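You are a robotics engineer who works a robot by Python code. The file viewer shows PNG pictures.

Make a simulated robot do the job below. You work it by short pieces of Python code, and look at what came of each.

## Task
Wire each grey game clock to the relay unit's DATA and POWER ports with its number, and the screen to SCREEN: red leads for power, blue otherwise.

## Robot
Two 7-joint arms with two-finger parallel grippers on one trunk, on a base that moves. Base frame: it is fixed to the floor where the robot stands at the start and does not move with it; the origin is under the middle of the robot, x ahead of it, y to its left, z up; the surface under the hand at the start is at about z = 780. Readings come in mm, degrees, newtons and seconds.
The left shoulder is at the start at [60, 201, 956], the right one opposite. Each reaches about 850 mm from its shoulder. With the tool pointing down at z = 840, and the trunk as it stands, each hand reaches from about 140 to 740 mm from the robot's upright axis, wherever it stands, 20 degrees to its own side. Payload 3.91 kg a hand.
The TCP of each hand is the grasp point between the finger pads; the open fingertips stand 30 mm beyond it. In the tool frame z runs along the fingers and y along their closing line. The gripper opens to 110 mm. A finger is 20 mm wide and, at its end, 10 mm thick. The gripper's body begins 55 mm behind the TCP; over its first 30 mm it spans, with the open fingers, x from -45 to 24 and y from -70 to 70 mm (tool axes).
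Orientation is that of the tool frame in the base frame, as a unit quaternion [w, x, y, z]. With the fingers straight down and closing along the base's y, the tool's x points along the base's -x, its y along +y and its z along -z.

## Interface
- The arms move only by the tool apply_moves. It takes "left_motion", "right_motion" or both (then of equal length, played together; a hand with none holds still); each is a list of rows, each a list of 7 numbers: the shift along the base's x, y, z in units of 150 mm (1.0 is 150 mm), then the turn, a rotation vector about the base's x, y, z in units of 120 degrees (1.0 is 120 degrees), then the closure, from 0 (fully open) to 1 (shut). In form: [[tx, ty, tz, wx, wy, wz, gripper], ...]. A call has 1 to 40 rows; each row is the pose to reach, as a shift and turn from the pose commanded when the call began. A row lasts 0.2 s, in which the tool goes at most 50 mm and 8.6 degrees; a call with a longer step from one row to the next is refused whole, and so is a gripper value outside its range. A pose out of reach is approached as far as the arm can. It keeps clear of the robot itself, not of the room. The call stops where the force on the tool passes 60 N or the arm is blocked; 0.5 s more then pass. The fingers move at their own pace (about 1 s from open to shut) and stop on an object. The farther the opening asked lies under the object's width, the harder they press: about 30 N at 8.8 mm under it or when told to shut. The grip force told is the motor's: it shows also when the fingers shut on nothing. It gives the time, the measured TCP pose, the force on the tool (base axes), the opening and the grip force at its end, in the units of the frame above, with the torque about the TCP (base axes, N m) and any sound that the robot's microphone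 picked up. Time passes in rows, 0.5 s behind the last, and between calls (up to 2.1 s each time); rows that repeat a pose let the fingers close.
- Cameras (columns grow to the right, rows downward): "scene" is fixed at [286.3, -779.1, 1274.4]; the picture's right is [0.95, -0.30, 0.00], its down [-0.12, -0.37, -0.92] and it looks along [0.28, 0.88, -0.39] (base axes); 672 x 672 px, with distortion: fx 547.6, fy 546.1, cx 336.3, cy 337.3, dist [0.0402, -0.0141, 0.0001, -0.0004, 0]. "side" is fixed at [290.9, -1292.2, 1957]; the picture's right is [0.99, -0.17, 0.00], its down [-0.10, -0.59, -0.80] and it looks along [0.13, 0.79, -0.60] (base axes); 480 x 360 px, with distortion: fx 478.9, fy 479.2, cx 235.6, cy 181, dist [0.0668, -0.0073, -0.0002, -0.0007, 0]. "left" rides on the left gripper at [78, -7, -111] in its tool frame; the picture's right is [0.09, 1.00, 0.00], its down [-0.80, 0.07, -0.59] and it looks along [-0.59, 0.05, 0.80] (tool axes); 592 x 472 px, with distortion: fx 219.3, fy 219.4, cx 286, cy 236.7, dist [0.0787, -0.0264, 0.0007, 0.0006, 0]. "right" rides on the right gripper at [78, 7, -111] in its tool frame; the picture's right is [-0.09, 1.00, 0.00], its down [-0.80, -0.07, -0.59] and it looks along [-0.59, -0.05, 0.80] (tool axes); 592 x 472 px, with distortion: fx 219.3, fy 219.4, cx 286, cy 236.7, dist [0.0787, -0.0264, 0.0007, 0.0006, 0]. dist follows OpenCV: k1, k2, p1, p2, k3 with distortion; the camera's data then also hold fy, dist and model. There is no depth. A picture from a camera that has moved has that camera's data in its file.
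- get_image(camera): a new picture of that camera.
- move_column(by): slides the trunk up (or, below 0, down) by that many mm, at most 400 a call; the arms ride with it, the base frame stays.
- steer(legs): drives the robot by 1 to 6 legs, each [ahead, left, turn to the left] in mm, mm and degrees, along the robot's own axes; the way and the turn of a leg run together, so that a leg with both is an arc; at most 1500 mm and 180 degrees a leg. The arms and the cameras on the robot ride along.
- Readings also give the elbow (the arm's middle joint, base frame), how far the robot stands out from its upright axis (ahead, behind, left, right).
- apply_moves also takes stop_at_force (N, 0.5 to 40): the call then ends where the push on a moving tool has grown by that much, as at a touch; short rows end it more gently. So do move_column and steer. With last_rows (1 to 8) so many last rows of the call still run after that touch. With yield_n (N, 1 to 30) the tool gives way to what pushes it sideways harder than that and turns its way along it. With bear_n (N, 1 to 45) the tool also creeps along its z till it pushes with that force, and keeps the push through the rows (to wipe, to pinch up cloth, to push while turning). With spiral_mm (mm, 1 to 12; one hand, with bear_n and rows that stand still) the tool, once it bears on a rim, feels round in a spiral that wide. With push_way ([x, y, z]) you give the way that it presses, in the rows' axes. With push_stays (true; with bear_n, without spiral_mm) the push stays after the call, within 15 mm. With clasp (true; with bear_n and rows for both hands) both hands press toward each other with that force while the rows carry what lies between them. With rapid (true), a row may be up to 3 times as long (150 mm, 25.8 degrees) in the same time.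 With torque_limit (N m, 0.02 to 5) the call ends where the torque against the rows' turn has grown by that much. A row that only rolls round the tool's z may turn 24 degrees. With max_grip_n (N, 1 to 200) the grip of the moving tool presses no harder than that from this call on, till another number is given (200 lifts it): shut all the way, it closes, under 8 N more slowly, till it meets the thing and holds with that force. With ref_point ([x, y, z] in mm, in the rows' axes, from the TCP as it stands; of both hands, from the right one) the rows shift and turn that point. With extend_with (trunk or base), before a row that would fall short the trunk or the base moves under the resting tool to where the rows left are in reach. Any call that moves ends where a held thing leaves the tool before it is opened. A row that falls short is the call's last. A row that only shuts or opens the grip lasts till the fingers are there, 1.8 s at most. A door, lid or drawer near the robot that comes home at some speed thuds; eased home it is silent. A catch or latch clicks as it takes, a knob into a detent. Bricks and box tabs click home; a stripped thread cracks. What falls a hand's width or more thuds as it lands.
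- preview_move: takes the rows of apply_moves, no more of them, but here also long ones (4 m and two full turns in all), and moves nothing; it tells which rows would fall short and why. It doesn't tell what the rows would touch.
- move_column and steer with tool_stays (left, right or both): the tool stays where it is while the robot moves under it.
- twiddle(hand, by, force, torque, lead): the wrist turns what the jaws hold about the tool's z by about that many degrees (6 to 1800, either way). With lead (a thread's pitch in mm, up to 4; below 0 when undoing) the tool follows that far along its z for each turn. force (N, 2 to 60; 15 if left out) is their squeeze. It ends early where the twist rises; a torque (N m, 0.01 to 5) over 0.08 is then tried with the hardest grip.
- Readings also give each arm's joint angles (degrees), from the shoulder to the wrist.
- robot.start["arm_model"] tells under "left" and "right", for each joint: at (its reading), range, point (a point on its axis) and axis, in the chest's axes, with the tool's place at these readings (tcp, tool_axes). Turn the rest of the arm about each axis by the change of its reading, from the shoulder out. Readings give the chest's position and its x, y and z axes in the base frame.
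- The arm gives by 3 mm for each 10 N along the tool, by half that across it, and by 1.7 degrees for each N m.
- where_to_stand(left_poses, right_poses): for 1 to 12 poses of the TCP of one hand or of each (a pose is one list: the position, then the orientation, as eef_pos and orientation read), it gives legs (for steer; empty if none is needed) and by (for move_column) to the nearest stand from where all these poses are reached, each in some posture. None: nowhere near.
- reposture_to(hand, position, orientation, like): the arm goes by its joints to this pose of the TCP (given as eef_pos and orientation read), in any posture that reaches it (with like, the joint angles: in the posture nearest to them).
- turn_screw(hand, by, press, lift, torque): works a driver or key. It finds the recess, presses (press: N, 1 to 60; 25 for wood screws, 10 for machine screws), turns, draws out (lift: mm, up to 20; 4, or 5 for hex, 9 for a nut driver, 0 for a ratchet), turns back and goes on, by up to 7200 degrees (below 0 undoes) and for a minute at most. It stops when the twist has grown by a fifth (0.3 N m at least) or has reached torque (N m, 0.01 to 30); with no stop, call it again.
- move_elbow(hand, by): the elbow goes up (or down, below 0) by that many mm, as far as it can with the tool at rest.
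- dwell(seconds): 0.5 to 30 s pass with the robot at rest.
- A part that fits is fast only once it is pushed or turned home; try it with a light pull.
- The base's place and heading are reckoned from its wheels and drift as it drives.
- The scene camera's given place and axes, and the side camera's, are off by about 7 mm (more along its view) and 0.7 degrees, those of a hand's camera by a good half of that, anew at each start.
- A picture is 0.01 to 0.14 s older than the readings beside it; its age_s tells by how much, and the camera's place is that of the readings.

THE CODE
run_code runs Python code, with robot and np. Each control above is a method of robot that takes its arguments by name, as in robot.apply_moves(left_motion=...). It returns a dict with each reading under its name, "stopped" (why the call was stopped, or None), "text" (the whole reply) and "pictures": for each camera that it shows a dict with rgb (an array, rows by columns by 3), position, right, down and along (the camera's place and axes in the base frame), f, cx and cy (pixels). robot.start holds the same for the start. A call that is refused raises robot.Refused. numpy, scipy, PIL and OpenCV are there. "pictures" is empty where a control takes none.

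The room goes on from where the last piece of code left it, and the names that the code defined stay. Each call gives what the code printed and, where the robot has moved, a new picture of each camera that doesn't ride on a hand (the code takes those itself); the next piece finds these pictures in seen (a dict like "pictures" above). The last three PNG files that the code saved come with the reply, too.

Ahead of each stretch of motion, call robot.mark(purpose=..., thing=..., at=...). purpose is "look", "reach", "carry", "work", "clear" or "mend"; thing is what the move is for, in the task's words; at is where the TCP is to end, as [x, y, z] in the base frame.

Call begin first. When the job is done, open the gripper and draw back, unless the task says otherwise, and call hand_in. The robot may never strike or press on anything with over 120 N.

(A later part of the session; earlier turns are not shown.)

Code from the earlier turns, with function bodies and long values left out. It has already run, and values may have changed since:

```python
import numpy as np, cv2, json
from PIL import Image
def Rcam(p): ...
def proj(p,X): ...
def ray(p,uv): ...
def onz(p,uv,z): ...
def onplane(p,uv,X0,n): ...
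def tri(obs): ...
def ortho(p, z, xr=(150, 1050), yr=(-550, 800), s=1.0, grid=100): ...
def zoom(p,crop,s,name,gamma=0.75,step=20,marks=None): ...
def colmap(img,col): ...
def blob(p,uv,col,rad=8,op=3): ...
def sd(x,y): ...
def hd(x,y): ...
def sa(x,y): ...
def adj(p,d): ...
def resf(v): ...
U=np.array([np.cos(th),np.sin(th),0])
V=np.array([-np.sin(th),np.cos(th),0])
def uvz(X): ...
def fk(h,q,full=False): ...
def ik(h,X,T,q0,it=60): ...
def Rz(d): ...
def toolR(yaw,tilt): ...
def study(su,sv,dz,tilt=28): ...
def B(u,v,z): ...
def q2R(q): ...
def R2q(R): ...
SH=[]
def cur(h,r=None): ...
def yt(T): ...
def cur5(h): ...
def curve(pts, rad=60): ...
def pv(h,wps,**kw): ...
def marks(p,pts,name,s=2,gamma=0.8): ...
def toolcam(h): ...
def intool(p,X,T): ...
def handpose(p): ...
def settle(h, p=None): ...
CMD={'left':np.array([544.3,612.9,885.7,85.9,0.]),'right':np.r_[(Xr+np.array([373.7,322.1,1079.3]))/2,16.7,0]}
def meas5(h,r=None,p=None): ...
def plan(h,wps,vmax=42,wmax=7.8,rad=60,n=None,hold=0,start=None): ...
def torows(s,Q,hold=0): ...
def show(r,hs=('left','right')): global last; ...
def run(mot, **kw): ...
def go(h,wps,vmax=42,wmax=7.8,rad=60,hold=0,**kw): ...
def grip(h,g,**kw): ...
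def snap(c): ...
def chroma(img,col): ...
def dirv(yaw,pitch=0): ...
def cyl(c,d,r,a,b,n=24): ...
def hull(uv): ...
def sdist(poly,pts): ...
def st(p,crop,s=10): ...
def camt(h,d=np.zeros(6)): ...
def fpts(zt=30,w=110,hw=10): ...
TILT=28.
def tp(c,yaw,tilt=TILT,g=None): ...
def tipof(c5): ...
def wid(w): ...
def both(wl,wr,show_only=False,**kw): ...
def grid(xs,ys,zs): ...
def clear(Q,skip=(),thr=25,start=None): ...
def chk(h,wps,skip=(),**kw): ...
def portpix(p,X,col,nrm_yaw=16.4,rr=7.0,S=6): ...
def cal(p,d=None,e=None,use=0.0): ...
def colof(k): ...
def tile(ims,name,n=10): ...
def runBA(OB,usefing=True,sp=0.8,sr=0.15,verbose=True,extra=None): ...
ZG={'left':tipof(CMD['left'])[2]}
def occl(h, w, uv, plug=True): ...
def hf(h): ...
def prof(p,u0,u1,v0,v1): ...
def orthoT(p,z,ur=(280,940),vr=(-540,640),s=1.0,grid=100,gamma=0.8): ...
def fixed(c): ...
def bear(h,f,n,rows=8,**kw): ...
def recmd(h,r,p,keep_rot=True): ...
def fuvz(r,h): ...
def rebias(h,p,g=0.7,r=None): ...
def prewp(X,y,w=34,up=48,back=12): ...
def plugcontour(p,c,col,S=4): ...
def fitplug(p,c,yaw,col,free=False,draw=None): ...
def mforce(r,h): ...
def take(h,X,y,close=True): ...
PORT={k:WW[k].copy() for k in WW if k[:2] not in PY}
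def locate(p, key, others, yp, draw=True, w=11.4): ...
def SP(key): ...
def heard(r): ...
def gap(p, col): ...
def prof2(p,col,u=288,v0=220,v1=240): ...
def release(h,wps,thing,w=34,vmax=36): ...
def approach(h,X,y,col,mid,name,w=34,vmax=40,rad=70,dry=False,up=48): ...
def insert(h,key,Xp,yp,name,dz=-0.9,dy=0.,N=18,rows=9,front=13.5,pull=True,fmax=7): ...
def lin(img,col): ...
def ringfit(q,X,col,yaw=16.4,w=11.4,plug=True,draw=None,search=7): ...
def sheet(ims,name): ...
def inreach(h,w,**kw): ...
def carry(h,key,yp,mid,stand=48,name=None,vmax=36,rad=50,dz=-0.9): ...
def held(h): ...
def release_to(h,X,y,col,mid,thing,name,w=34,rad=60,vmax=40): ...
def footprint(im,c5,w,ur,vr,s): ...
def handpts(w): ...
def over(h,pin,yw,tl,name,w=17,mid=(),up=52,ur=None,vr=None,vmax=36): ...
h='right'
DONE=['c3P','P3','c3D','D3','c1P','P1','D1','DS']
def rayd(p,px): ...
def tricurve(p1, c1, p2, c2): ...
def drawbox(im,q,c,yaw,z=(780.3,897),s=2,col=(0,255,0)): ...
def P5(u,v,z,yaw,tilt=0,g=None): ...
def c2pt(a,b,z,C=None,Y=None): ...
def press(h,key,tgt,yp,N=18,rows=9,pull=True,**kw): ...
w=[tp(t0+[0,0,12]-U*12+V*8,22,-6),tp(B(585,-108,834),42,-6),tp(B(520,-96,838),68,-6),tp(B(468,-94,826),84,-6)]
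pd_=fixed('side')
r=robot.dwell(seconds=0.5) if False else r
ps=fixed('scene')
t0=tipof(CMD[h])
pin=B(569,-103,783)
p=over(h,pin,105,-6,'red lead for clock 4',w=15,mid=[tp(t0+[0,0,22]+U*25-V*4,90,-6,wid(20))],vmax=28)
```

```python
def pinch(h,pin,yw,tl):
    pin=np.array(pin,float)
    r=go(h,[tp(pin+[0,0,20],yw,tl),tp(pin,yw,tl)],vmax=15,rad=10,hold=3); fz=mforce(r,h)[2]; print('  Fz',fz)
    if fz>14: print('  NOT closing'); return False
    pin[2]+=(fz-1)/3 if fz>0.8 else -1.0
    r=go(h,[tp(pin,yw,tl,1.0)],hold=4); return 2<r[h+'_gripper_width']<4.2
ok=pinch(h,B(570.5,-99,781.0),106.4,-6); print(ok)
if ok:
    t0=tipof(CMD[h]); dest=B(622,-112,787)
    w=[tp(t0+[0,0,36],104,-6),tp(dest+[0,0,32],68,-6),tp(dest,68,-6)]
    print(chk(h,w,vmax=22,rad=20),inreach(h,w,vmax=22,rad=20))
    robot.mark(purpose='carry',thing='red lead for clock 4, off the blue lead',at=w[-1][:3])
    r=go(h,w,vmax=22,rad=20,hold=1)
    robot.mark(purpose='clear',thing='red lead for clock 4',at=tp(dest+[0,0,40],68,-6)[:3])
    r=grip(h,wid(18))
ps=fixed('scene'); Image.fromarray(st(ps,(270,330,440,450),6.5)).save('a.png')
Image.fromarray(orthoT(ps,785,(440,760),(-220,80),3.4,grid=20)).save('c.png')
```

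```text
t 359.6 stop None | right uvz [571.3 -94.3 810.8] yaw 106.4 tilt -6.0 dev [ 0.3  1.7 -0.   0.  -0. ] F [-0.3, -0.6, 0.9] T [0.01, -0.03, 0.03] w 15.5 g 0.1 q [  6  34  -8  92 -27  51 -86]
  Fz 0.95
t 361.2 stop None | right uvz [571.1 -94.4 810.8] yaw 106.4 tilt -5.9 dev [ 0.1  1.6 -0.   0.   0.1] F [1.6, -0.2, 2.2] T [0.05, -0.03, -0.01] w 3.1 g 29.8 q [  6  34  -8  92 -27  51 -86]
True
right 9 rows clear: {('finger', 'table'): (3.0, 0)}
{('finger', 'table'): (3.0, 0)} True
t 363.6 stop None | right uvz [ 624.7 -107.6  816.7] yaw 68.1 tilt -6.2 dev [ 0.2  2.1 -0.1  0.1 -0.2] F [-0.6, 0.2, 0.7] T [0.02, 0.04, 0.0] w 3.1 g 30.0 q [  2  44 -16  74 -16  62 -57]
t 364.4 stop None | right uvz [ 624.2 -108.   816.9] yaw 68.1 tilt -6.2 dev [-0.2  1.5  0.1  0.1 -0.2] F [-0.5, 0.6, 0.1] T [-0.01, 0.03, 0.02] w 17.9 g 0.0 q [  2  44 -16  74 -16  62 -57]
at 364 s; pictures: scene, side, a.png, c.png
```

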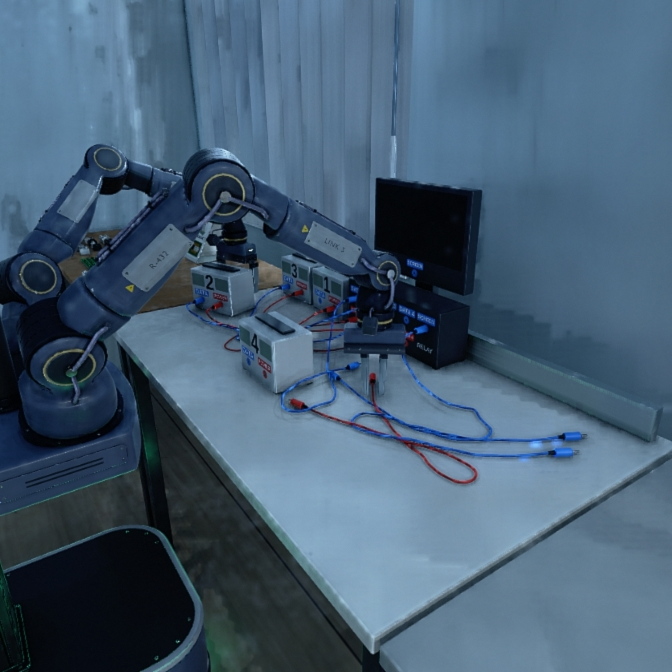

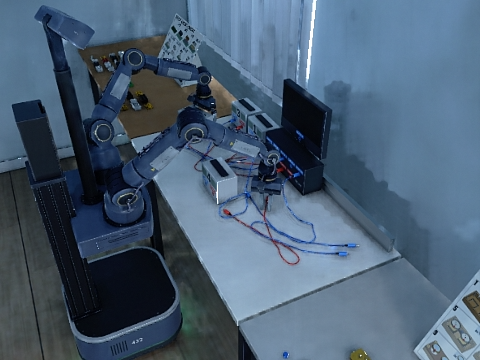

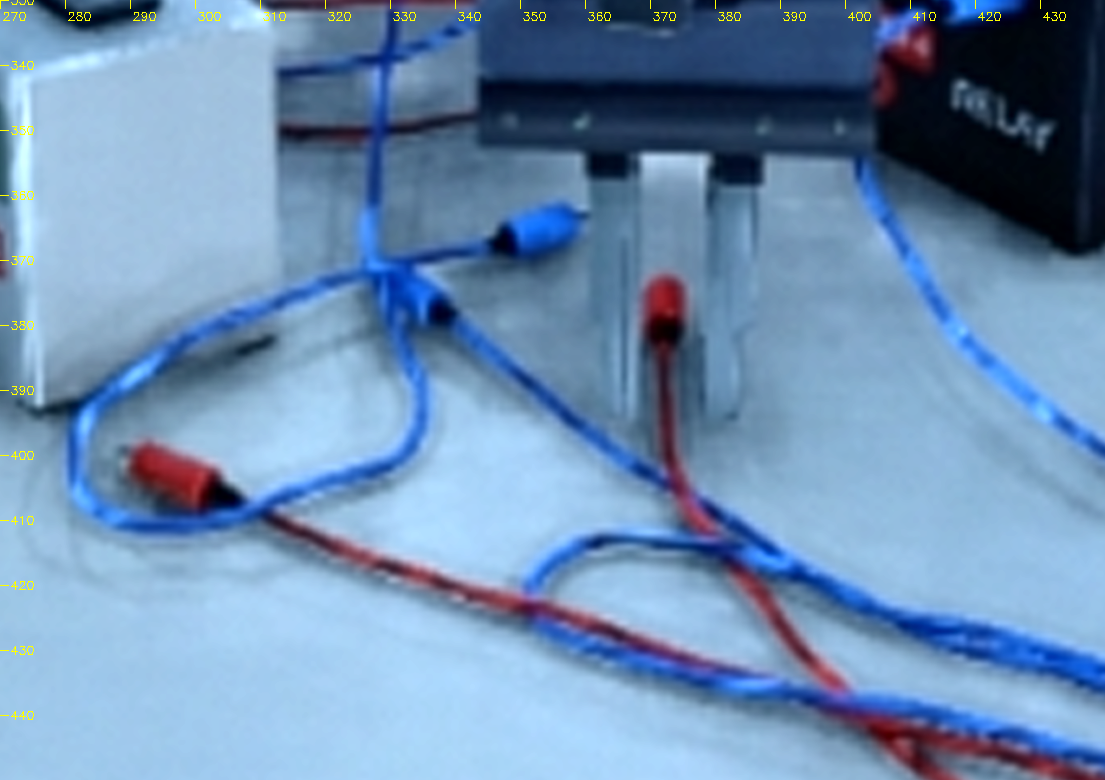

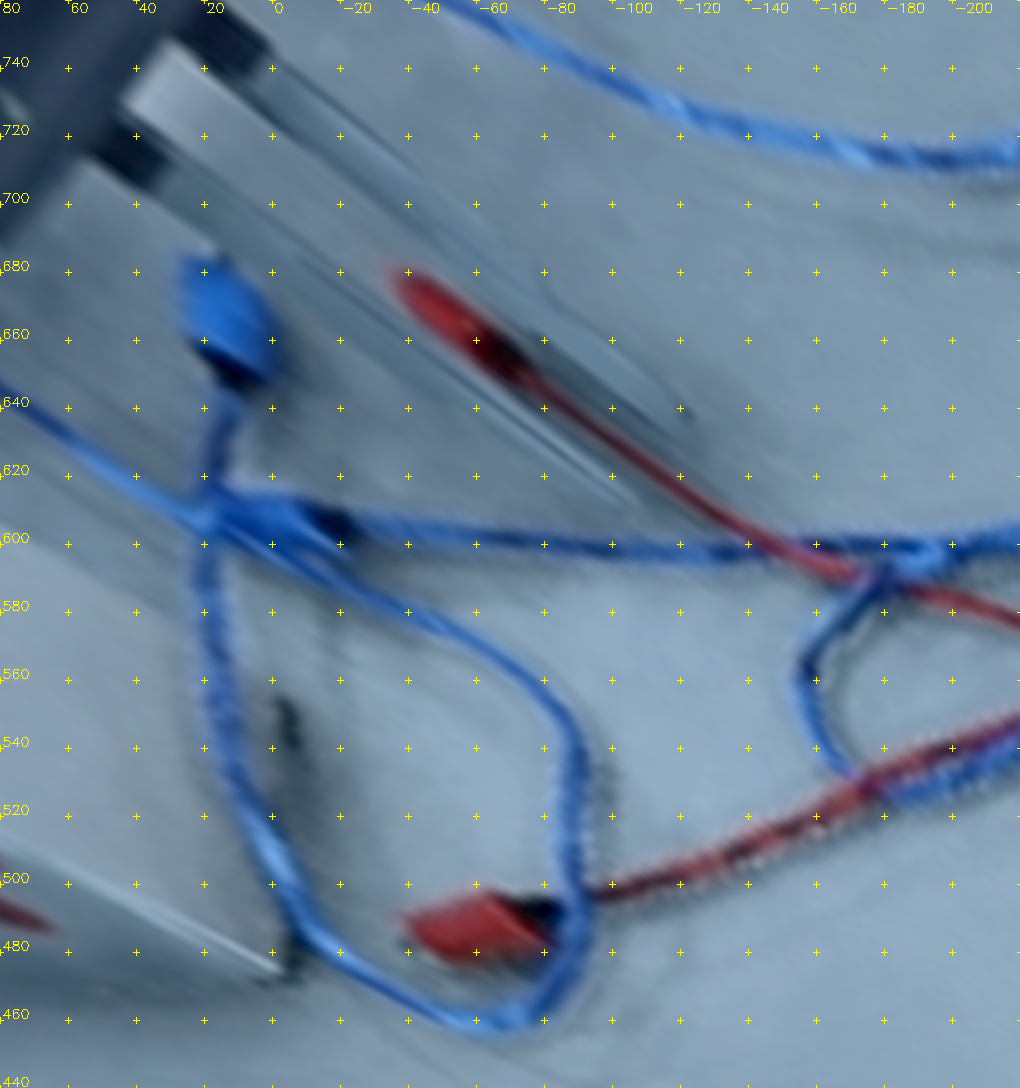

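```python
t0=tipof(CMD[h]); X=B(665,-55,786.6); y=68.5
X,y=approach(h,X,y,'r',[tp(t0+[0,0,36],68,2,wid(22))],'red lead for clock 4',w=28,rad=25,vmax=30)
p=SH[-1]; Image.fromarray(cv2.resize(p['rgb'],None,fx=2,fy=2,interpolation=cv2.INTER_CUBIC)).save('b.png')
```

```text
right 6 rows clear: {('finger', 'table'): (10.8, 0)}
  every row is in reach
t 366.4 stop None | right uvz [649.3 -74.9 860.6] yaw 68.7 tilt 28.1 dev [ 0.1  0.8 -0.5  0.2  0.1] F [-0.1, 0.0, 0.1] T [0.01, 0.03, 0.03] w 31.2 g 0.1 q [ 20  35   2  80   9  50 -78]
 pic 122 right dev [ 0.5 -0.3  1.9  0.   0.1]
  plug [659.78 -60.31 786.6 ] [68.21  0.17  0.14] shift [-7.4  0.9  0. ]
at 366 s; pictures: scene, side, a.png, b.png
```

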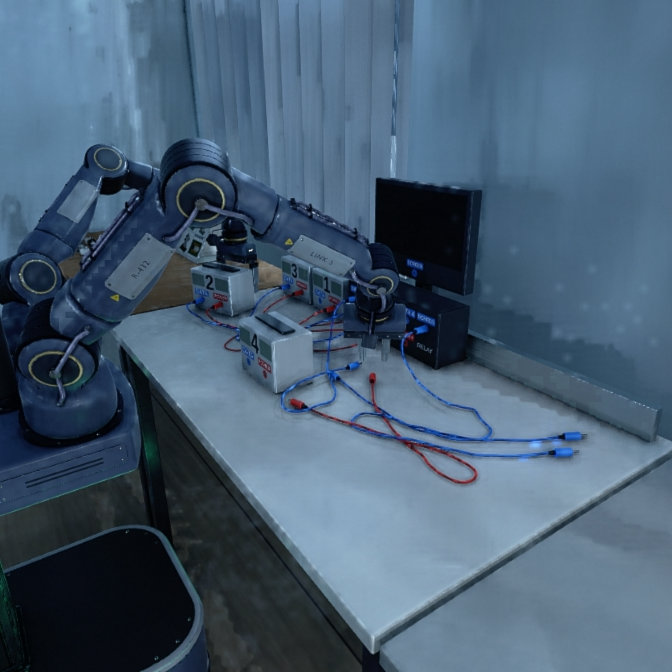

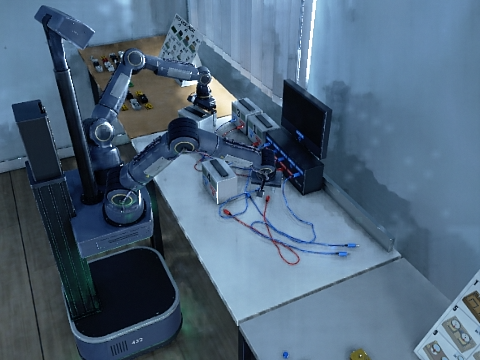

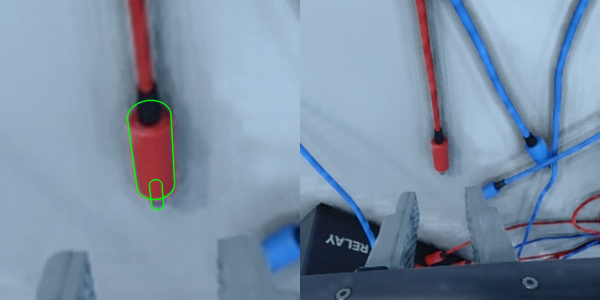

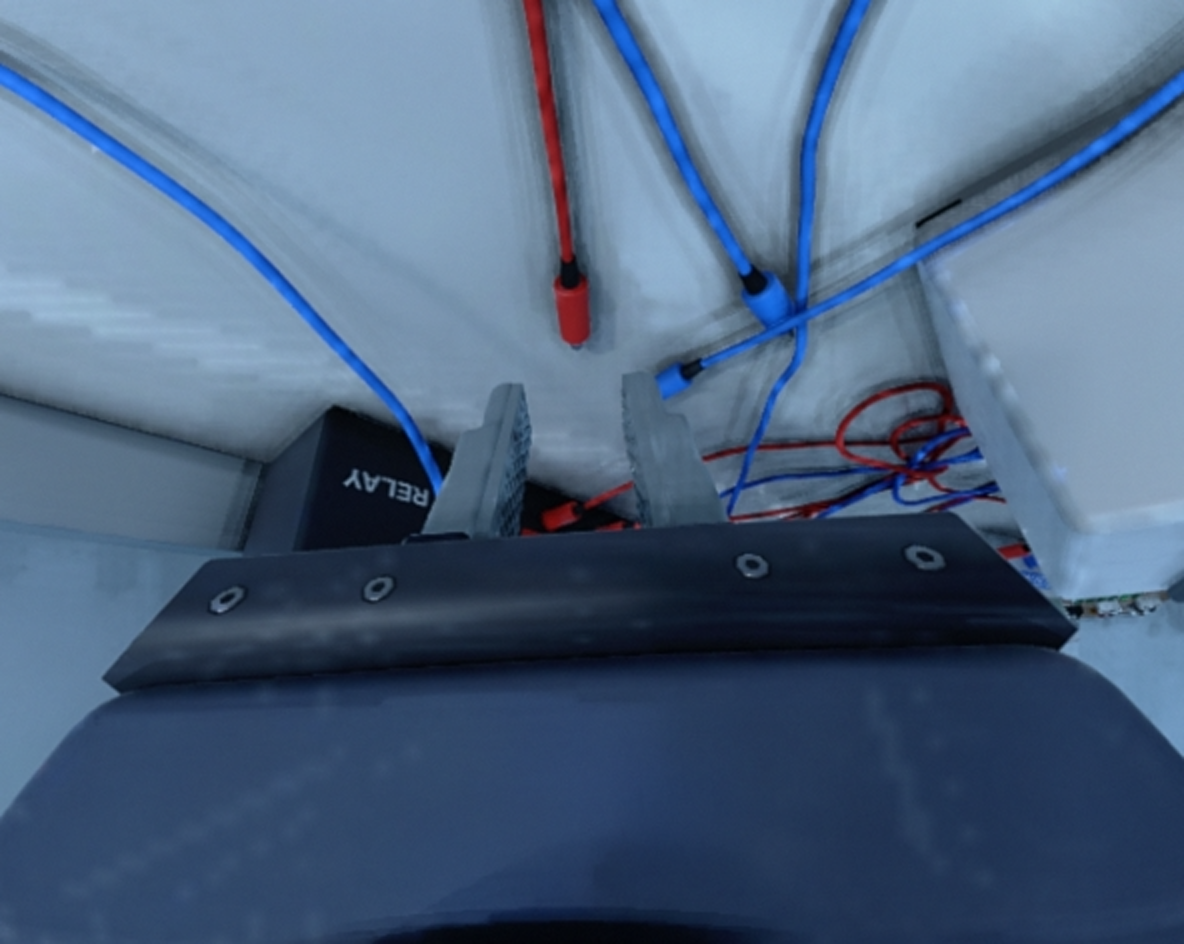

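```python
p=take(h,X,y); print(held(h)); im0=st(p,(235,150,345,260),4)
if held(h):
    t0=tipof(CMD[h])
    p=carry(h,'P4',16.7,[tp(t0+[0,0,32]+dirv(y)*12,y-4),tp(B(722,-10,822),32)],name='red lead for clock 4',vmax=26,rad=30)
    Xp,yp=locate(p,'P4',[],16.7)
    sheet([cv2.resize(p['rgb'],None,fx=1.5,fy=1.5,interpolation=cv2.INTER_CUBIC),im0],'b.png')
```

```text
t 368.0 stop None | right uvz [653.  -71.1 810.8] yaw 68.1 tilt 28.1 dev [ 1.8  0.9  0.1 -0.1  0.1] F [-0.9, -0.1, 0.6] T [-0.01, -0.03, -0.03] w 28.1 g 0.1 q [ 22  40   3  82   9  44 -80]
  Fz 0.52
t 368.7 stop None | right uvz [652.8 -71.  810.8] yaw 68.1 tilt 28.2 dev [ 1.6  0.9  1.3 -0.1  0.2] F [1.6, 1.4, 2.1] T [0.03, -0.05, -0.01] w 28.2 g 0.2 q [ 22  40   3  82   9  44 -80]
  Fz 2.0
t 369.9 stop None | right uvz [650.7 -70.6 811.5] yaw 68.1 tilt 28.2 dev [-0.5  0.7  1.4 -0.1  0.2] F [-0.1, 1.0, 3.4] T [0.04, -0.06, -0.01] w 11.1 g 30.4 q [ 22  40   3  82   9  44 -80]
  tip z 783.6071428571429
 pic 123 right dev [ 0.4  0.5  0.  -0.   0.1]
True
right 9 rows clear: {('finger', 'table'): (2.6, 0), ('cam', 'c4'): (12.5, 6)}
Traceback (most recent call last):
  File "code144", line 4, in <module>
    p=carry(h,'P4',16.7,[tp(t0+[0,0,32]+dirv(y)*12,y-4),tp(B(722,-10,822),32)],name='red lead for clock 4',vmax=26,rad=30)
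  File "code57", line 11, in carry
    assert all(v[0]>3 for v in o.values()) and inreach(h,w,rad=rad,vmax=vmax)
           ^^^^^^^^^^^^^^^^^^^^^^^^^^^^^^^^^^^^^^^^^^^^^^^^^^^^^^^^^^^^^^^^^^
AssertionError
at 370 s; pictures: scene, side
```

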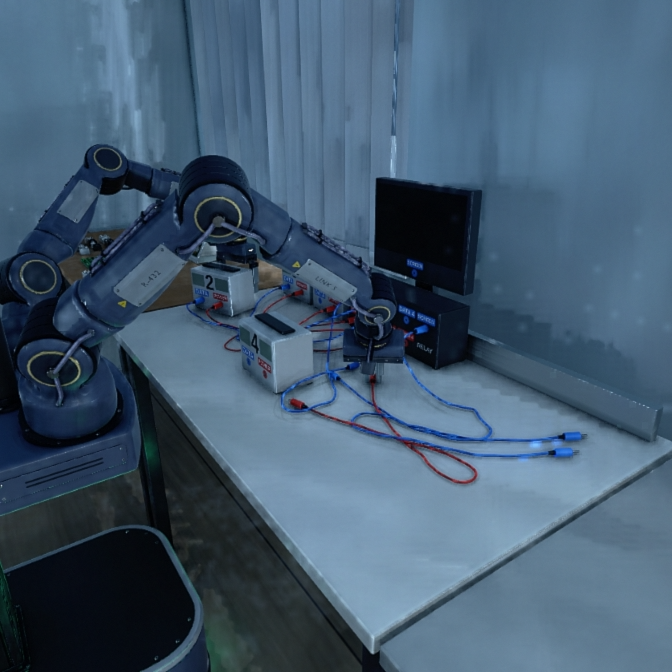

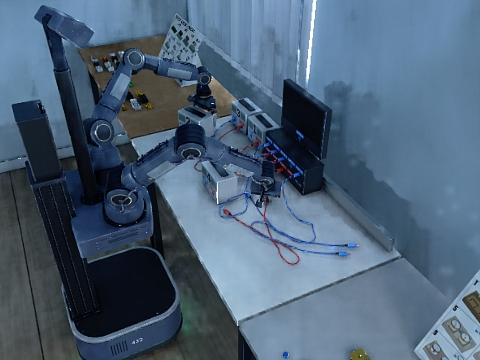

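```python
ZG[h]=784.8
def carry(h,key,yp,mid,stand=48,name=None,vmax=36,rad=50,dz=-0.9):
    pre=PORT[key]-dirv(yp)*stand+[0,0,dz]
    w=list(mid)+[tp(pre,yp)]
    o=chk(h,w,rad=rad,vmax=vmax)
    assert all(v[0]>3 or (k==('finger','table') and v[1]==0) for k,v in o.items()) and inreach(h,w,rad=rad,vmax=vmax)
    robot.mark(purpose='carry',thing=name,at=tp(PORT[key]-dirv(yp)*13,yp)[:3])
    go(h,w,rad=rad,vmax=vmax,hold=1); return snap(h)
p=carry(h,'P4',16.7,[tp(t0+[0,0,32]+dirv(y)*12,y-4),tp(B(728,-10,822),34)],name='red lead for clock 4',vmax=26,rad=30)
Xp,yp=locate(p,'P4',[],16.7)
sheet([cv2.resize(p['rgb'],None,fx=1.5,fy=1.5,interpolation=cv2.INTER_CUBIC),im0],'b.png')
```

```text
right 9 rows clear: {('finger', 'table'): (2.6, 0), ('cam', 'c4'): (15.8, 6)}
t 372.9 stop None | right uvz [733.    0.5 833.1] yaw 16.8 tilt 28.1 dev [ 0.2  0.7 -2.1  0.1  0.1] F [0.3, 0.4, -0.8] T [-0.03, 0.01, 0.0] w 11.1 g 30.5 q [-15  48 -29  79   7  28 -10]
 pic 124 right dev [-0.1  0.8 -0.9  0.1 -0.1]
   P4 [290.8  235.42] 1.04 44 0.12
  port [796.97  -0.15 809.65] yaw 16.7 +- [4.13 1.15 2.   3.  ] res [0. 0. 0. 0.] rel to tip [50.31 -0.37  0.9 ]
at 373 s; pictures: scene, side, a.png, b.png
```

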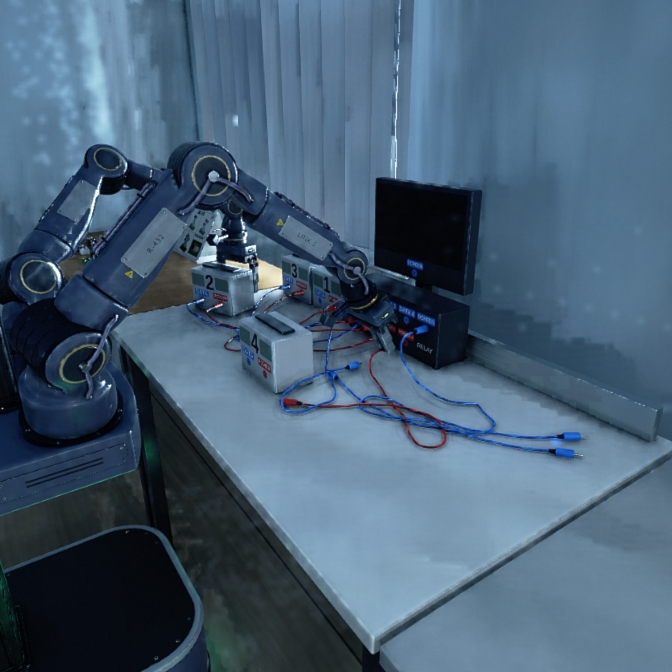

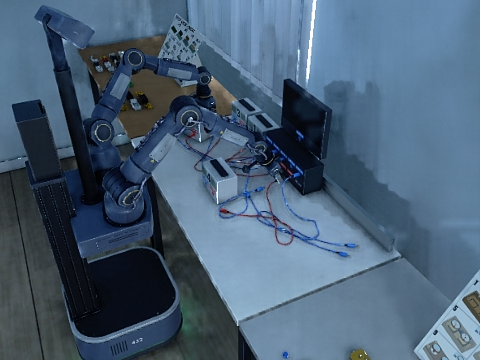

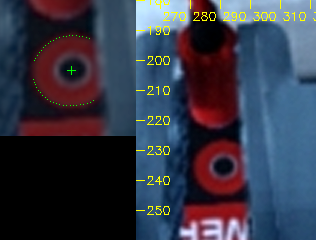

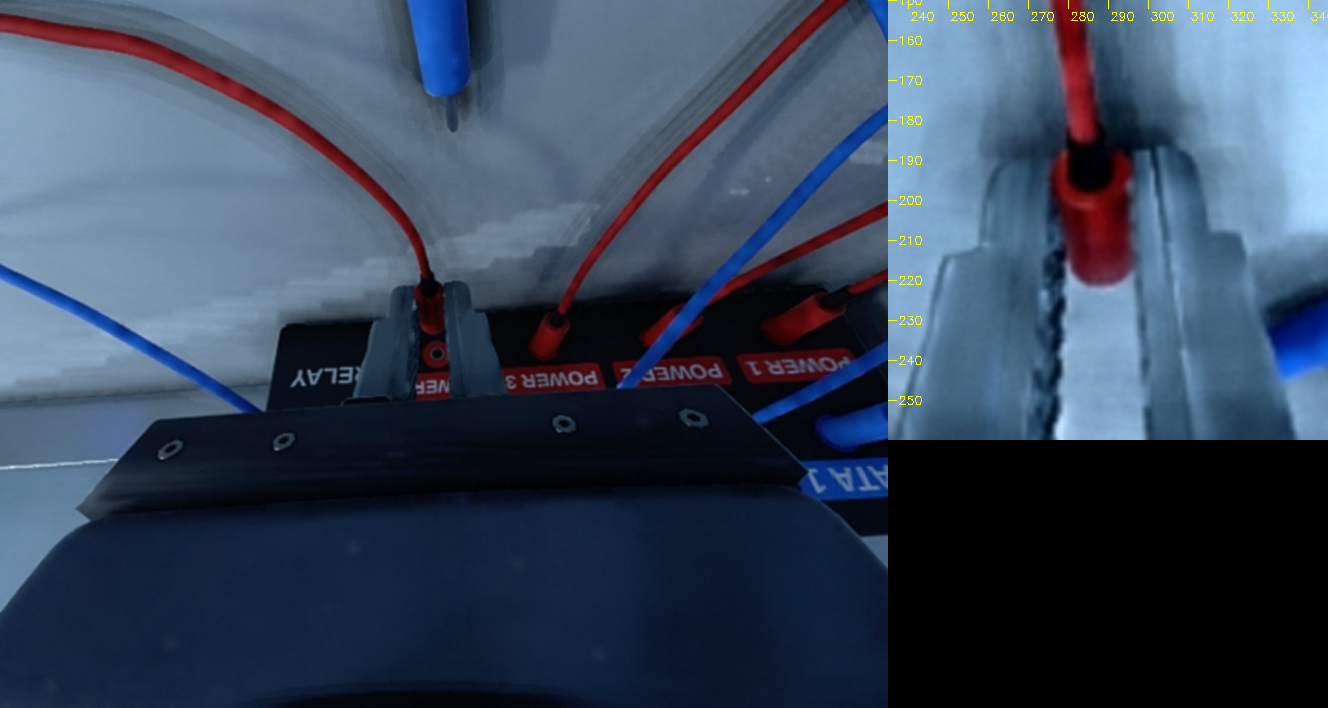

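```python
ok=insert(h,'P4',Xp-U*0.5,16.7,'red lead into relay POWER 4',dz=-0.2,dy=0.4,front=13.3); print(ok)
ps=fixed('scene'); Image.fromarray(st(ps,(270,330,500,460),5)).save('a.png')
Image.fromarray(orthoT(ps,784,(440,850),(-480,80),2.1,grid=20)).save('c.png')
```

```text
t 375.1 stop None | right uvz [762.6  -0.  834.5] yaw 16.9 tilt 27.7 dev [-0.9 -0.4 -1.4  0.2 -0.3] F [-5.5, -0.7, 1.0] T [-0.02, 0.08, 0.03] w 11.1 g 29.8 q [-13  52 -28  70   7  32 -10]
  lead-in force [-4.6 -0.   1.8]
t 377.1 stop None | right uvz [769.6   1.1 835.8] yaw 16.7 tilt 26.9 dev [ 5.5  2.6 -0.1 -0.  -1.1] F [-17.0, -4.0, 3.2] T [-0.09, 0.33, -0.02] w 11.1 g 30.5 q [-12  54 -28  66   7  35  -9]
  # heard: snap
 pic 125 right dev [ 4.8  3.4 -0.5  0.1 -1.2]
  heard ['heard: snap'] F [-17.4   1.1   3.2] tip to first port place -13.5
t 378.6 stop None | right uvz [768.9   0.6 834.3] yaw 16.9 tilt 28.2 dev [ 3.2  1.5 -1.6  0.2  0.2] F [4.1, 1.5, -1.7] T [0.02, -0.05, 0.01] w 11.1 g 29.9 q [-13  52 -28  69   7  32 -10]
  pull [ 4.3  0.8 -1.2] []
 pic 126 right dev [ 1.5  1.9 -0.6  0.2  0.1]
True
at 379 s; pictures: scene, side, b.png, a.png, c.png
```

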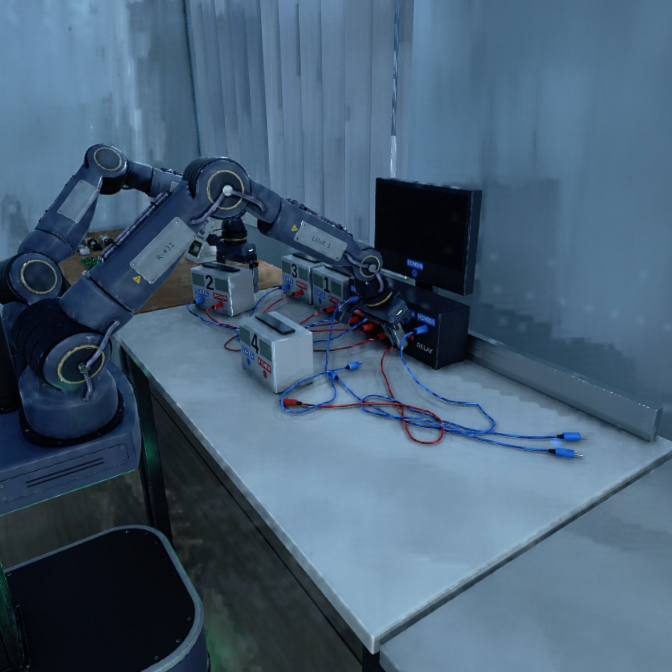

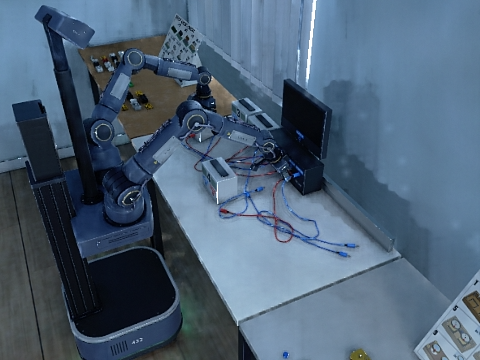

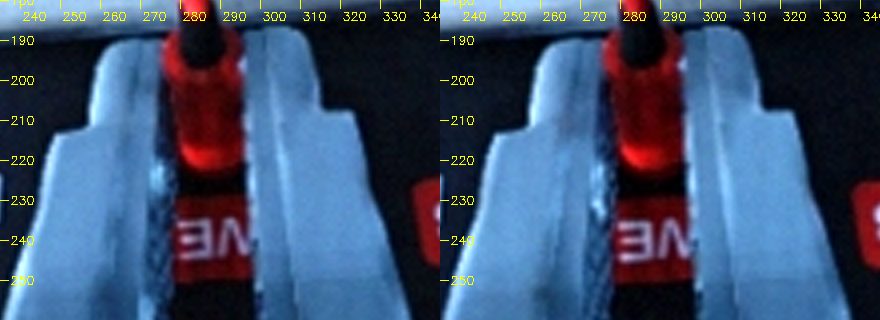

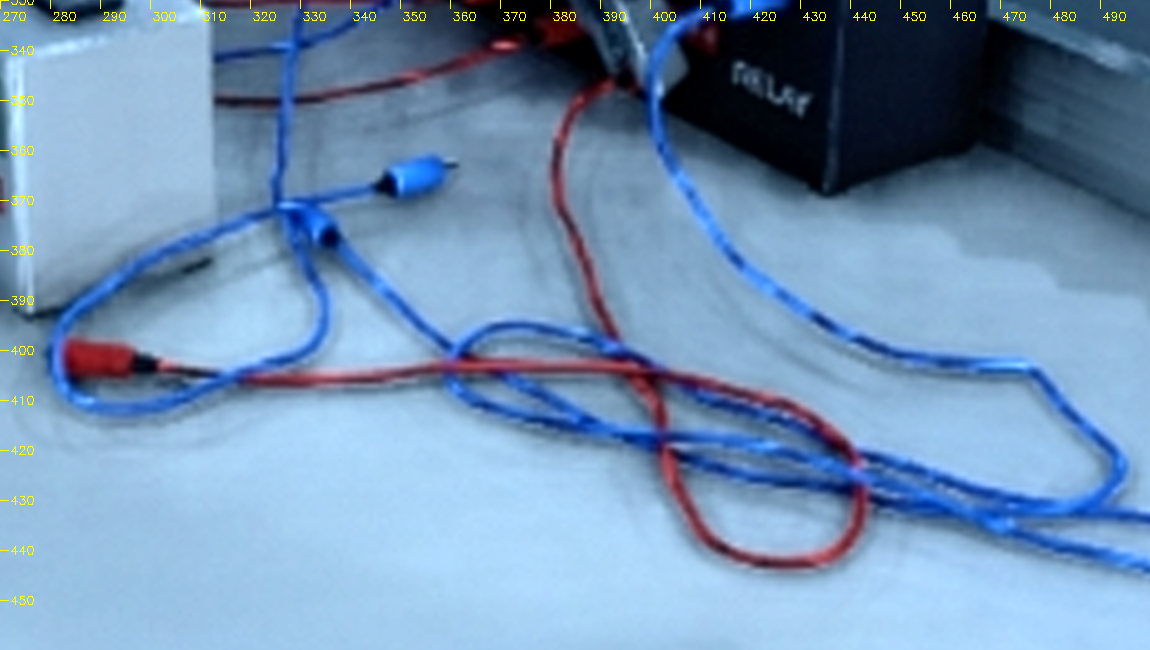

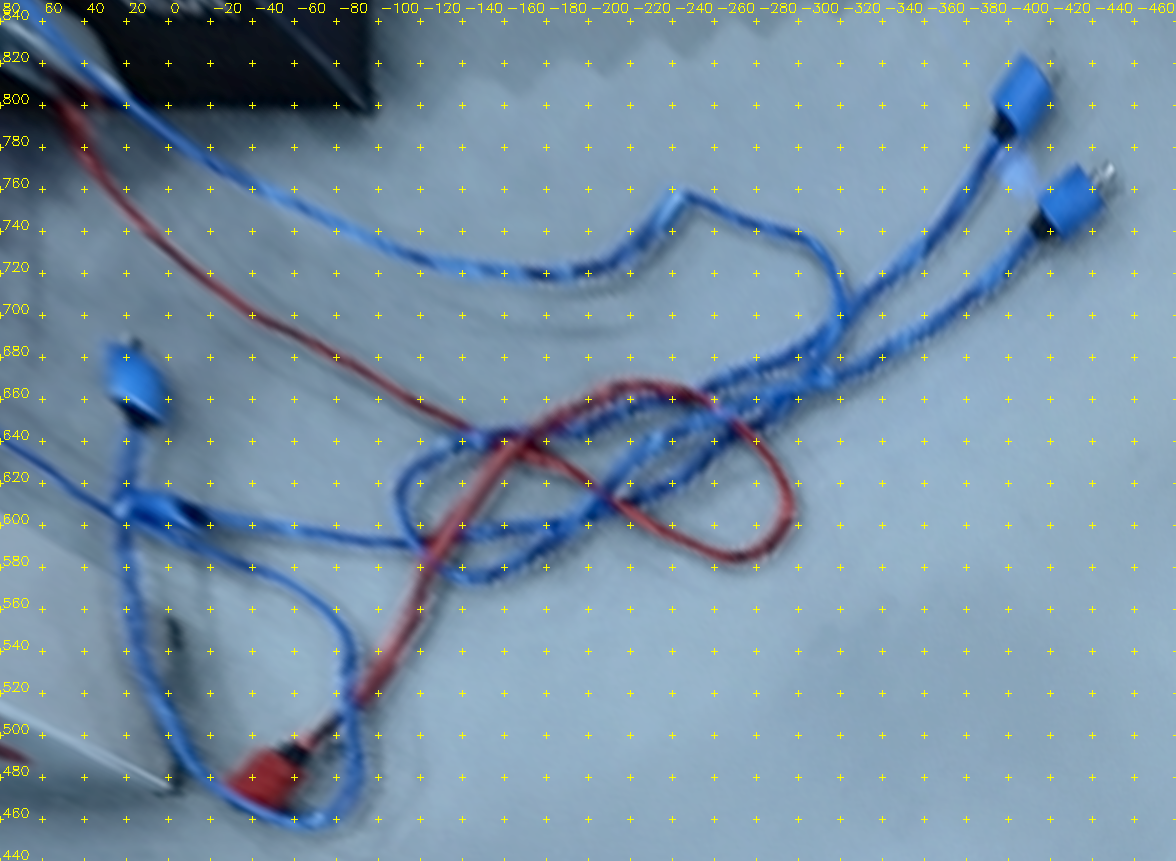

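```python
DONE.append('P4')
q=cal(SH[124],use=1); a=onz(q,np.array([452.5,130])/1.5,786.6); b=onz(q,np.array([438,10])/1.5,786.6); print(uvz(a),uvz(b),np.degrees(np.arctan2(*(a-b)[[1,0]])))
X=B(662,7,786.6)
for yy in (30,34,38,42,46):
    print(yy,end=' '); clear([np.array(tp(X,yy,TILT,wid(38)))+np.r_[dirv(yy+90)*7,0,0,0]],thr=40)
```

```text
[687.51  11.86 786.6 ] [661.02   8.64 786.6 ] 23.324979046198433
30  clear: {('finger', 'table'): (1.4, 0), ('body', 'c4'): (10.8, 0), ('wrist', 'c4'): (-5.3, 0), ('cam', 'c4'): (-4.2, 0)}
34  clear: {('finger', 'table'): (1.4, 0), ('body', 'c4'): (7.1, 0), ('wrist', 'c4'): (-4.4, 0), ('cam', 'c4'): (4.9, 0)}
38  clear: {('finger', 'table'): (1.4, 0), ('body', 'c4'): (3.8, 0), ('wrist', 'c4'): (2.7, 0), ('cam', 'c4'): (13.9, 0)}
42  clear: {('finger', 'table'): (1.4, 0), ('finger', 'c4'): (39.5, 0), ('body', 'c4'): (0.9, 0), ('wrist', 'c4'): (2.6, 0), ('cam', 'c4'): (22.8, 0)}
46  clear: {('finger', 'table'): (1.4, 0), ('finger', 'c4'): (38.4, 0), ('body', 'c4'): (-1.4, 0), ('wrist', 'c4'): (2.6, 0), ('cam', 'c4'): (31.6, 0)}
at 379 s; pictures: none, as the robot has not moved
```

```python
def tp(c,yaw,tilt=None,g=None):
    tilt=TILT if tilt is None else tilt
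    X=np.array(c,float)-30*toolR(yaw,tilt)[:,2]; return list(X)+[yaw,tilt]+([] if g is None else [g])
for t in (24,22,20):
  for yy in (32,36,40):
    print(t,yy,end=' '); clear([np.array(tp(X,yy,t,wid(36)))+np.r_[dirv(yy+90)*4,0,0,0]],thr=30)
  print('  at port',end=''); clear([np.array(tp(PORT['c1D']-dirv(16.4)*12,16.4,t,wid(34)))],thr=30)
  print('  stand-off',end=''); clear([np.array(tp(PORT['c1D']-dirv(16.4)*48,16.4,t,wid(12)))],thr=30)
print(uvz(PORT['c1D']),uvz(PORT['c1P']))
```

```text
24 32  clear: {('finger', 'table'): (2.0, 0), ('body', 'c4'): (15.9, 0), ('wrist', 'c4'): (2.5, 0), ('cam', 'c4'): (1.3, 0)}
24 36  clear: {('finger', 'table'): (2.0, 0), ('body', 'c4'): (12.5, 0), ('wrist', 'c4'): (2.8, 0), ('cam', 'c4'): (9.8, 0)}
24 40  clear: {('finger', 'table'): (2.0, 0), ('body', 'c4'): (9.4, 0), ('wrist', 'c4'): (7.2, 0), ('cam', 'c4'): (18.2, 0)}
  at port clear: {('finger', 'table'): (24.9, 0), ('finger', 'c1'): (-0.1, 0), ('finger', 'c3'): (26.0, 0), ('body', 'c1'): (2.5, 0), ('body', 'c3'): (2.5, 0)}
  stand-off clear: {('finger', 'table'): (24.9, 0)}
22 32  clear: {('finger', 'table'): (2.4, 0), ('body', 'c4'): (19.2, 0), ('wrist', 'c4'): (7.8, 0), ('cam', 'c4'): (0.3, 0)}
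22 36  clear: {('finger', 'table'): (2.4, 0), ('body', 'c4'): (15.6, 0), ('wrist', 'c4'): (8.0, 0), ('cam', 'c4'): (8.5, 0)}
22 40  clear: {('finger', 'table'): (2.4, 0), ('body', 'c4'): (12.5, 0), ('wrist', 'c4'): (9.7, 0), ('cam', 'c4'): (16.7, 0)}
  at port clear: {('finger', 'table'): (25.3, 0), ('finger', 'c1'): (-0.3, 0), ('finger', 'c3'): (25.7, 0), ('body', 'c1'): (-0.8, 0), ('body', 'c3'): (-0.8, 0)}
  stand-off clear: {('finger', 'table'): (25.3, 0)}
20 32  clear: {('finger', 'table'): (2.7, 0), ('body', 'c4'): (22.5, 0), ('wrist', 'c4'): (13.1, 0), ('cam', 'c4'): (-0.8, 0)}
20 36  clear: {('finger', 'table'): (2.7, 0), ('body', 'c4'): (18.9, 0), ('wrist', 'c4'): (13.2, 0), ('cam', 'c4'): (7.2, 0)}
20 40  clear: {('finger', 'table'): (2.7, 0), ('body', 'c4'): (15.7, 0), ('wrist', 'c4'): (13.9, 0), ('cam', 'c4'): (15.1, 0)}
  at port clear: {('finger', 'table'): (25.6, 0), ('finger', 'c1'): (-0.4, 0), ('finger', 'c3'): (25.3, 0), ('body', 'c1'): (-1.2, 0), ('body', 'c3'): (-1.2, 0)}
  stand-off clear: {('finger', 'table'): (25.6, 0)}
[801.  358.  809.5] [800.  286.  809.5]
at 379 s; pictures: none, as the robot has not moved
```

```python
t0=tipof(CMD[h]); f=dirv(CMD[h][3])
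robot.mark(purpose='clear',thing='red lead in relay POWER 4',at=tp(t0-f*22+[0,0,55],16.7)[:3])
r=grip(h,wid(32)); p=snap(h); rebias(h,p,0.7); t0=tipof(CMD[h])
TILT=24; ZG[h]=784.3
w=[tp(t0-f*22+[0,0,56],16.7,28,wid(34)),tp(B(700,6,868),30,26),tp(X+[0,0,50],38,24,wid(36))]
o=chk(h,w,rad=30,vmax=30); print(inreach(h,w,rad=30,vmax=30))
robot.mark(purpose='reach',thing='blue lead for clock 1',at=tp(X,38)[:3])
go(h,w,rad=30,vmax=30); p=snap(h); D=[]
o=fitplug(cal(p,use=1),X,23,'b',draw=D); print('  plug',uvz(o[0]),np.round(o[1:],2)); X,y=o[0],o[1]
sheet(D+[cv2.resize(p['rgb'],None,fx=1.5,fy=1.5,interpolation=cv2.INTER_CUBIC)],'a.png')
```

```text
t 379.8 stop None | right uvz [768.5   0.7 834.6] yaw 17.0 tilt 28.2 dev [ 2.8  1.4 -1.3  0.3  0.2] F [-0.8, -0.5, -0.2] T [0.0, -0.01, 0.0] w 32.1 g 0.1 q [-13  53 -28  69   7  32 -10]
 pic 127 right dev [ 1.1  1.9 -0.3  0.2  0. ]
right 7 rows clear: {('finger', 'rel'): (6.8, 0), ('body', 'rel'): (15.6, 0), ('body', 'c4'): (21.8, 6)}
True
t 382.0 stop None | right uvz [649.4   0.7 864.1] yaw 38.0 tilt 23.9 dev [-0.7 -2.1  0.1  0.  -0.1] F [0.2, 0.7, 0.0] T [0.0, 0.02, 0.01] w 35.3 g 0.0 q [ -9  32 -19  92   3  33 -33]
 pic 128 right dev [-1.  -3.4  1.8 -0.2 -0.2]
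  plug [661.71  11.72 786.6 ] [23.62  0.56  0.28]
at 382 s; pictures: scene, side, a.png
```

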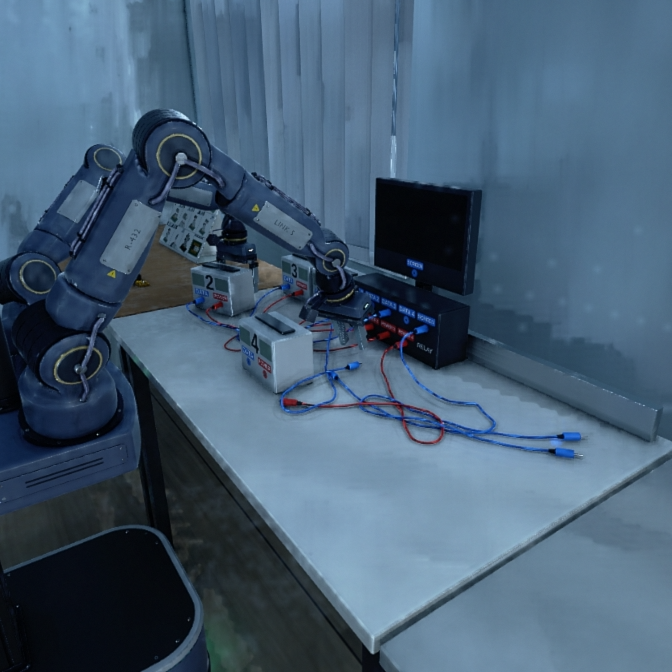

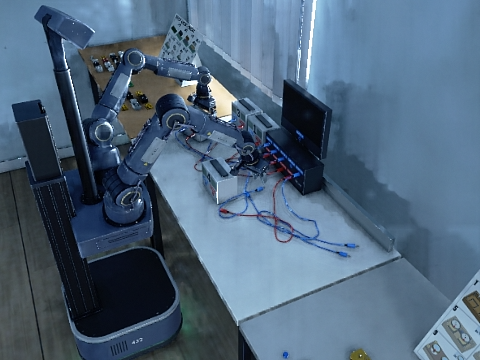

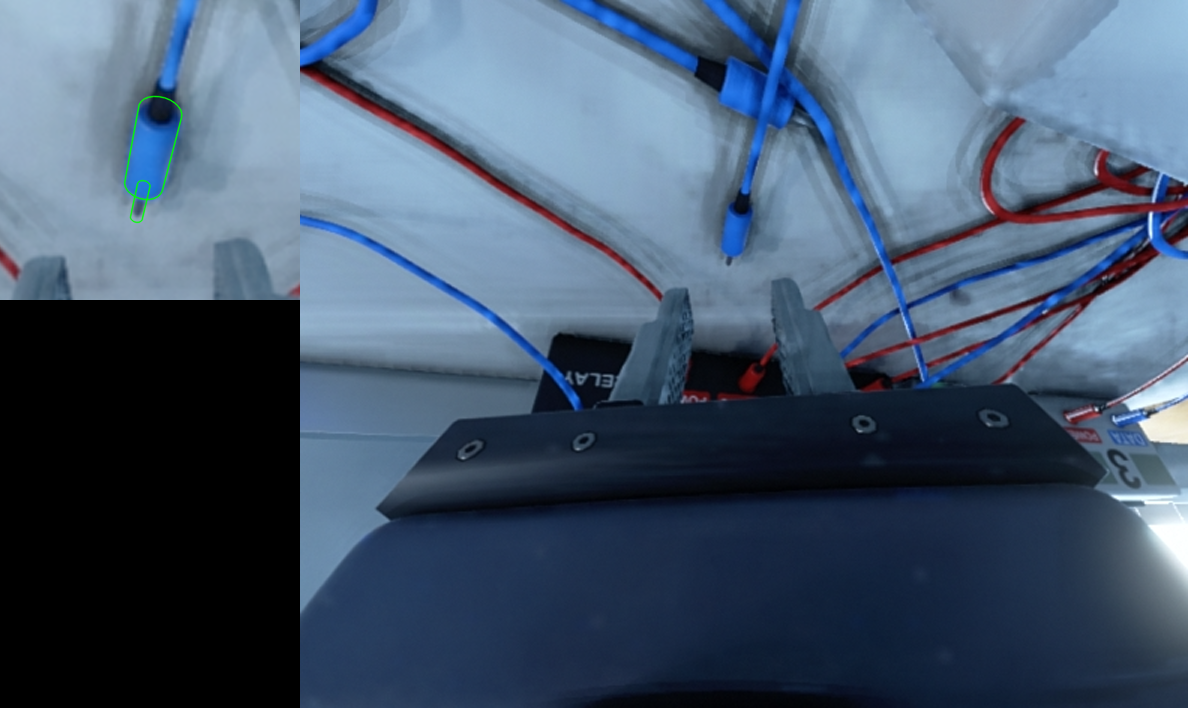

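```python
print(chk(h,[tp(X+[0,0,22],38),tp(X,38)],vmax=16,rad=10))
p=take(h,X,38); print(held(h)); sheet([st(p,(260,170,320,240),8),st(SH[112],(260,170,320,240),8)],'a.png')
```

```text
right 5 rows clear: {('body', 'c4'): (12.1, 4), ('cam', 'c4'): (13.0, 3), ('finger', 'table'): (2.0, 4), ('wrist', 'c4'): (4.4, 4)}
{('body', 'c4'): (12.1, 4), ('cam', 'c4'): (13.0, 3), ('finger', 'table'): (2.0, 4), ('wrist', 'c4'): (4.4, 4)}
t 383.7 stop None | right uvz [649.9   7.4 811.5] yaw 37.9 tilt 23.9 dev [-0.5  0.   0.7 -0.1 -0.1] F [-0.2, 1.5, 2.0] T [0.04, 0.07, -0.03] w 35.6 g 0.5 q [ -5  38 -16  95   5  25 -35]
  Fz 2.19
t 384.7 stop None | right uvz [648.1   6.1 811.7] yaw 37.8 tilt 23.8 dev [-1.9 -1.8  0.2 -0.2 -0.2] F [-0.2, 0.1, 2.3] T [-0.03, 0.05, 0.03] w 11.2 g 30.0 q [ -5  38 -16  95   5  25 -35]
  tip z 784.0749999999999
 pic 129 right dev [-0.  -1.8  0.6 -0.1 -0.4]
True
at 385 s; pictures: scene, side, a.png
```

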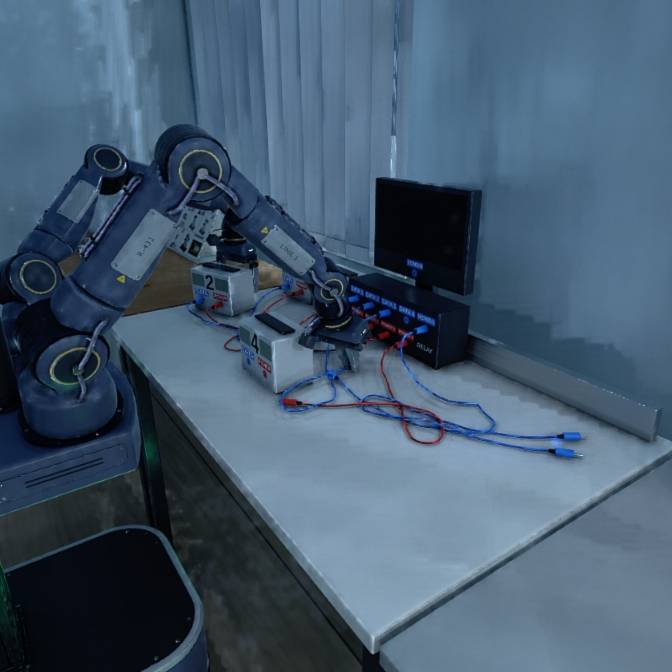

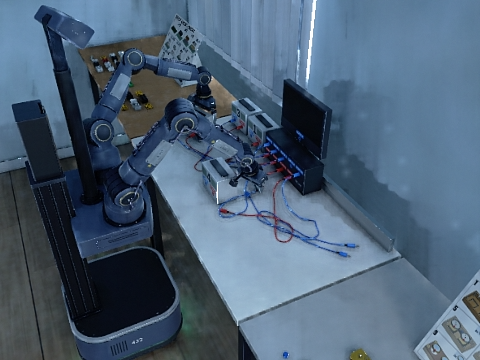

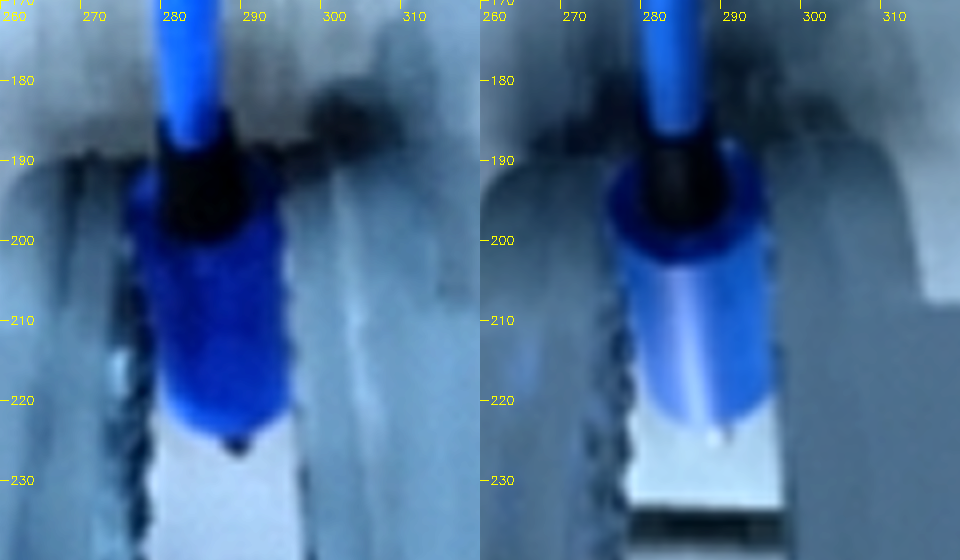

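```python
t0=tipof(CMD[h]); TILT=27.5; ZG[h]=785.0
w1=[tp(t0+[0,0,110],38,24),tp(B(610,-25,1010),34,26),tp(B(630,10,1110),28),tp(B(710,190,1090),18),tp(B(740,335,960),16.4)]
print(chk(h,w1+[tp(PORT['c1D']-dirv(16.4)*48,16.4)],rad=50,vmax=36),inreach(h,w1+[tp(PORT['c1D']-dirv(16.4)*48,16.4),tp(PORT['c1D']-dirv(16.4)*8,16.4)],rad=50,vmax=36))
```

```text
right 26 rows clear: {('finger', 'table'): (6.0, 0), ('body', 'c4'): (12.1, 0), ('wrist', 'c4'): (7.0, 0), ('cam', 'c4'): (13.0, 0)}
{('finger', 'table'): (6.0, 0), ('body', 'c4'): (12.1, 0), ('wrist', 'c4'): (7.0, 0), ('cam', 'c4'): (13.0, 0)} True
at 385 s; pictures: scene, side
```

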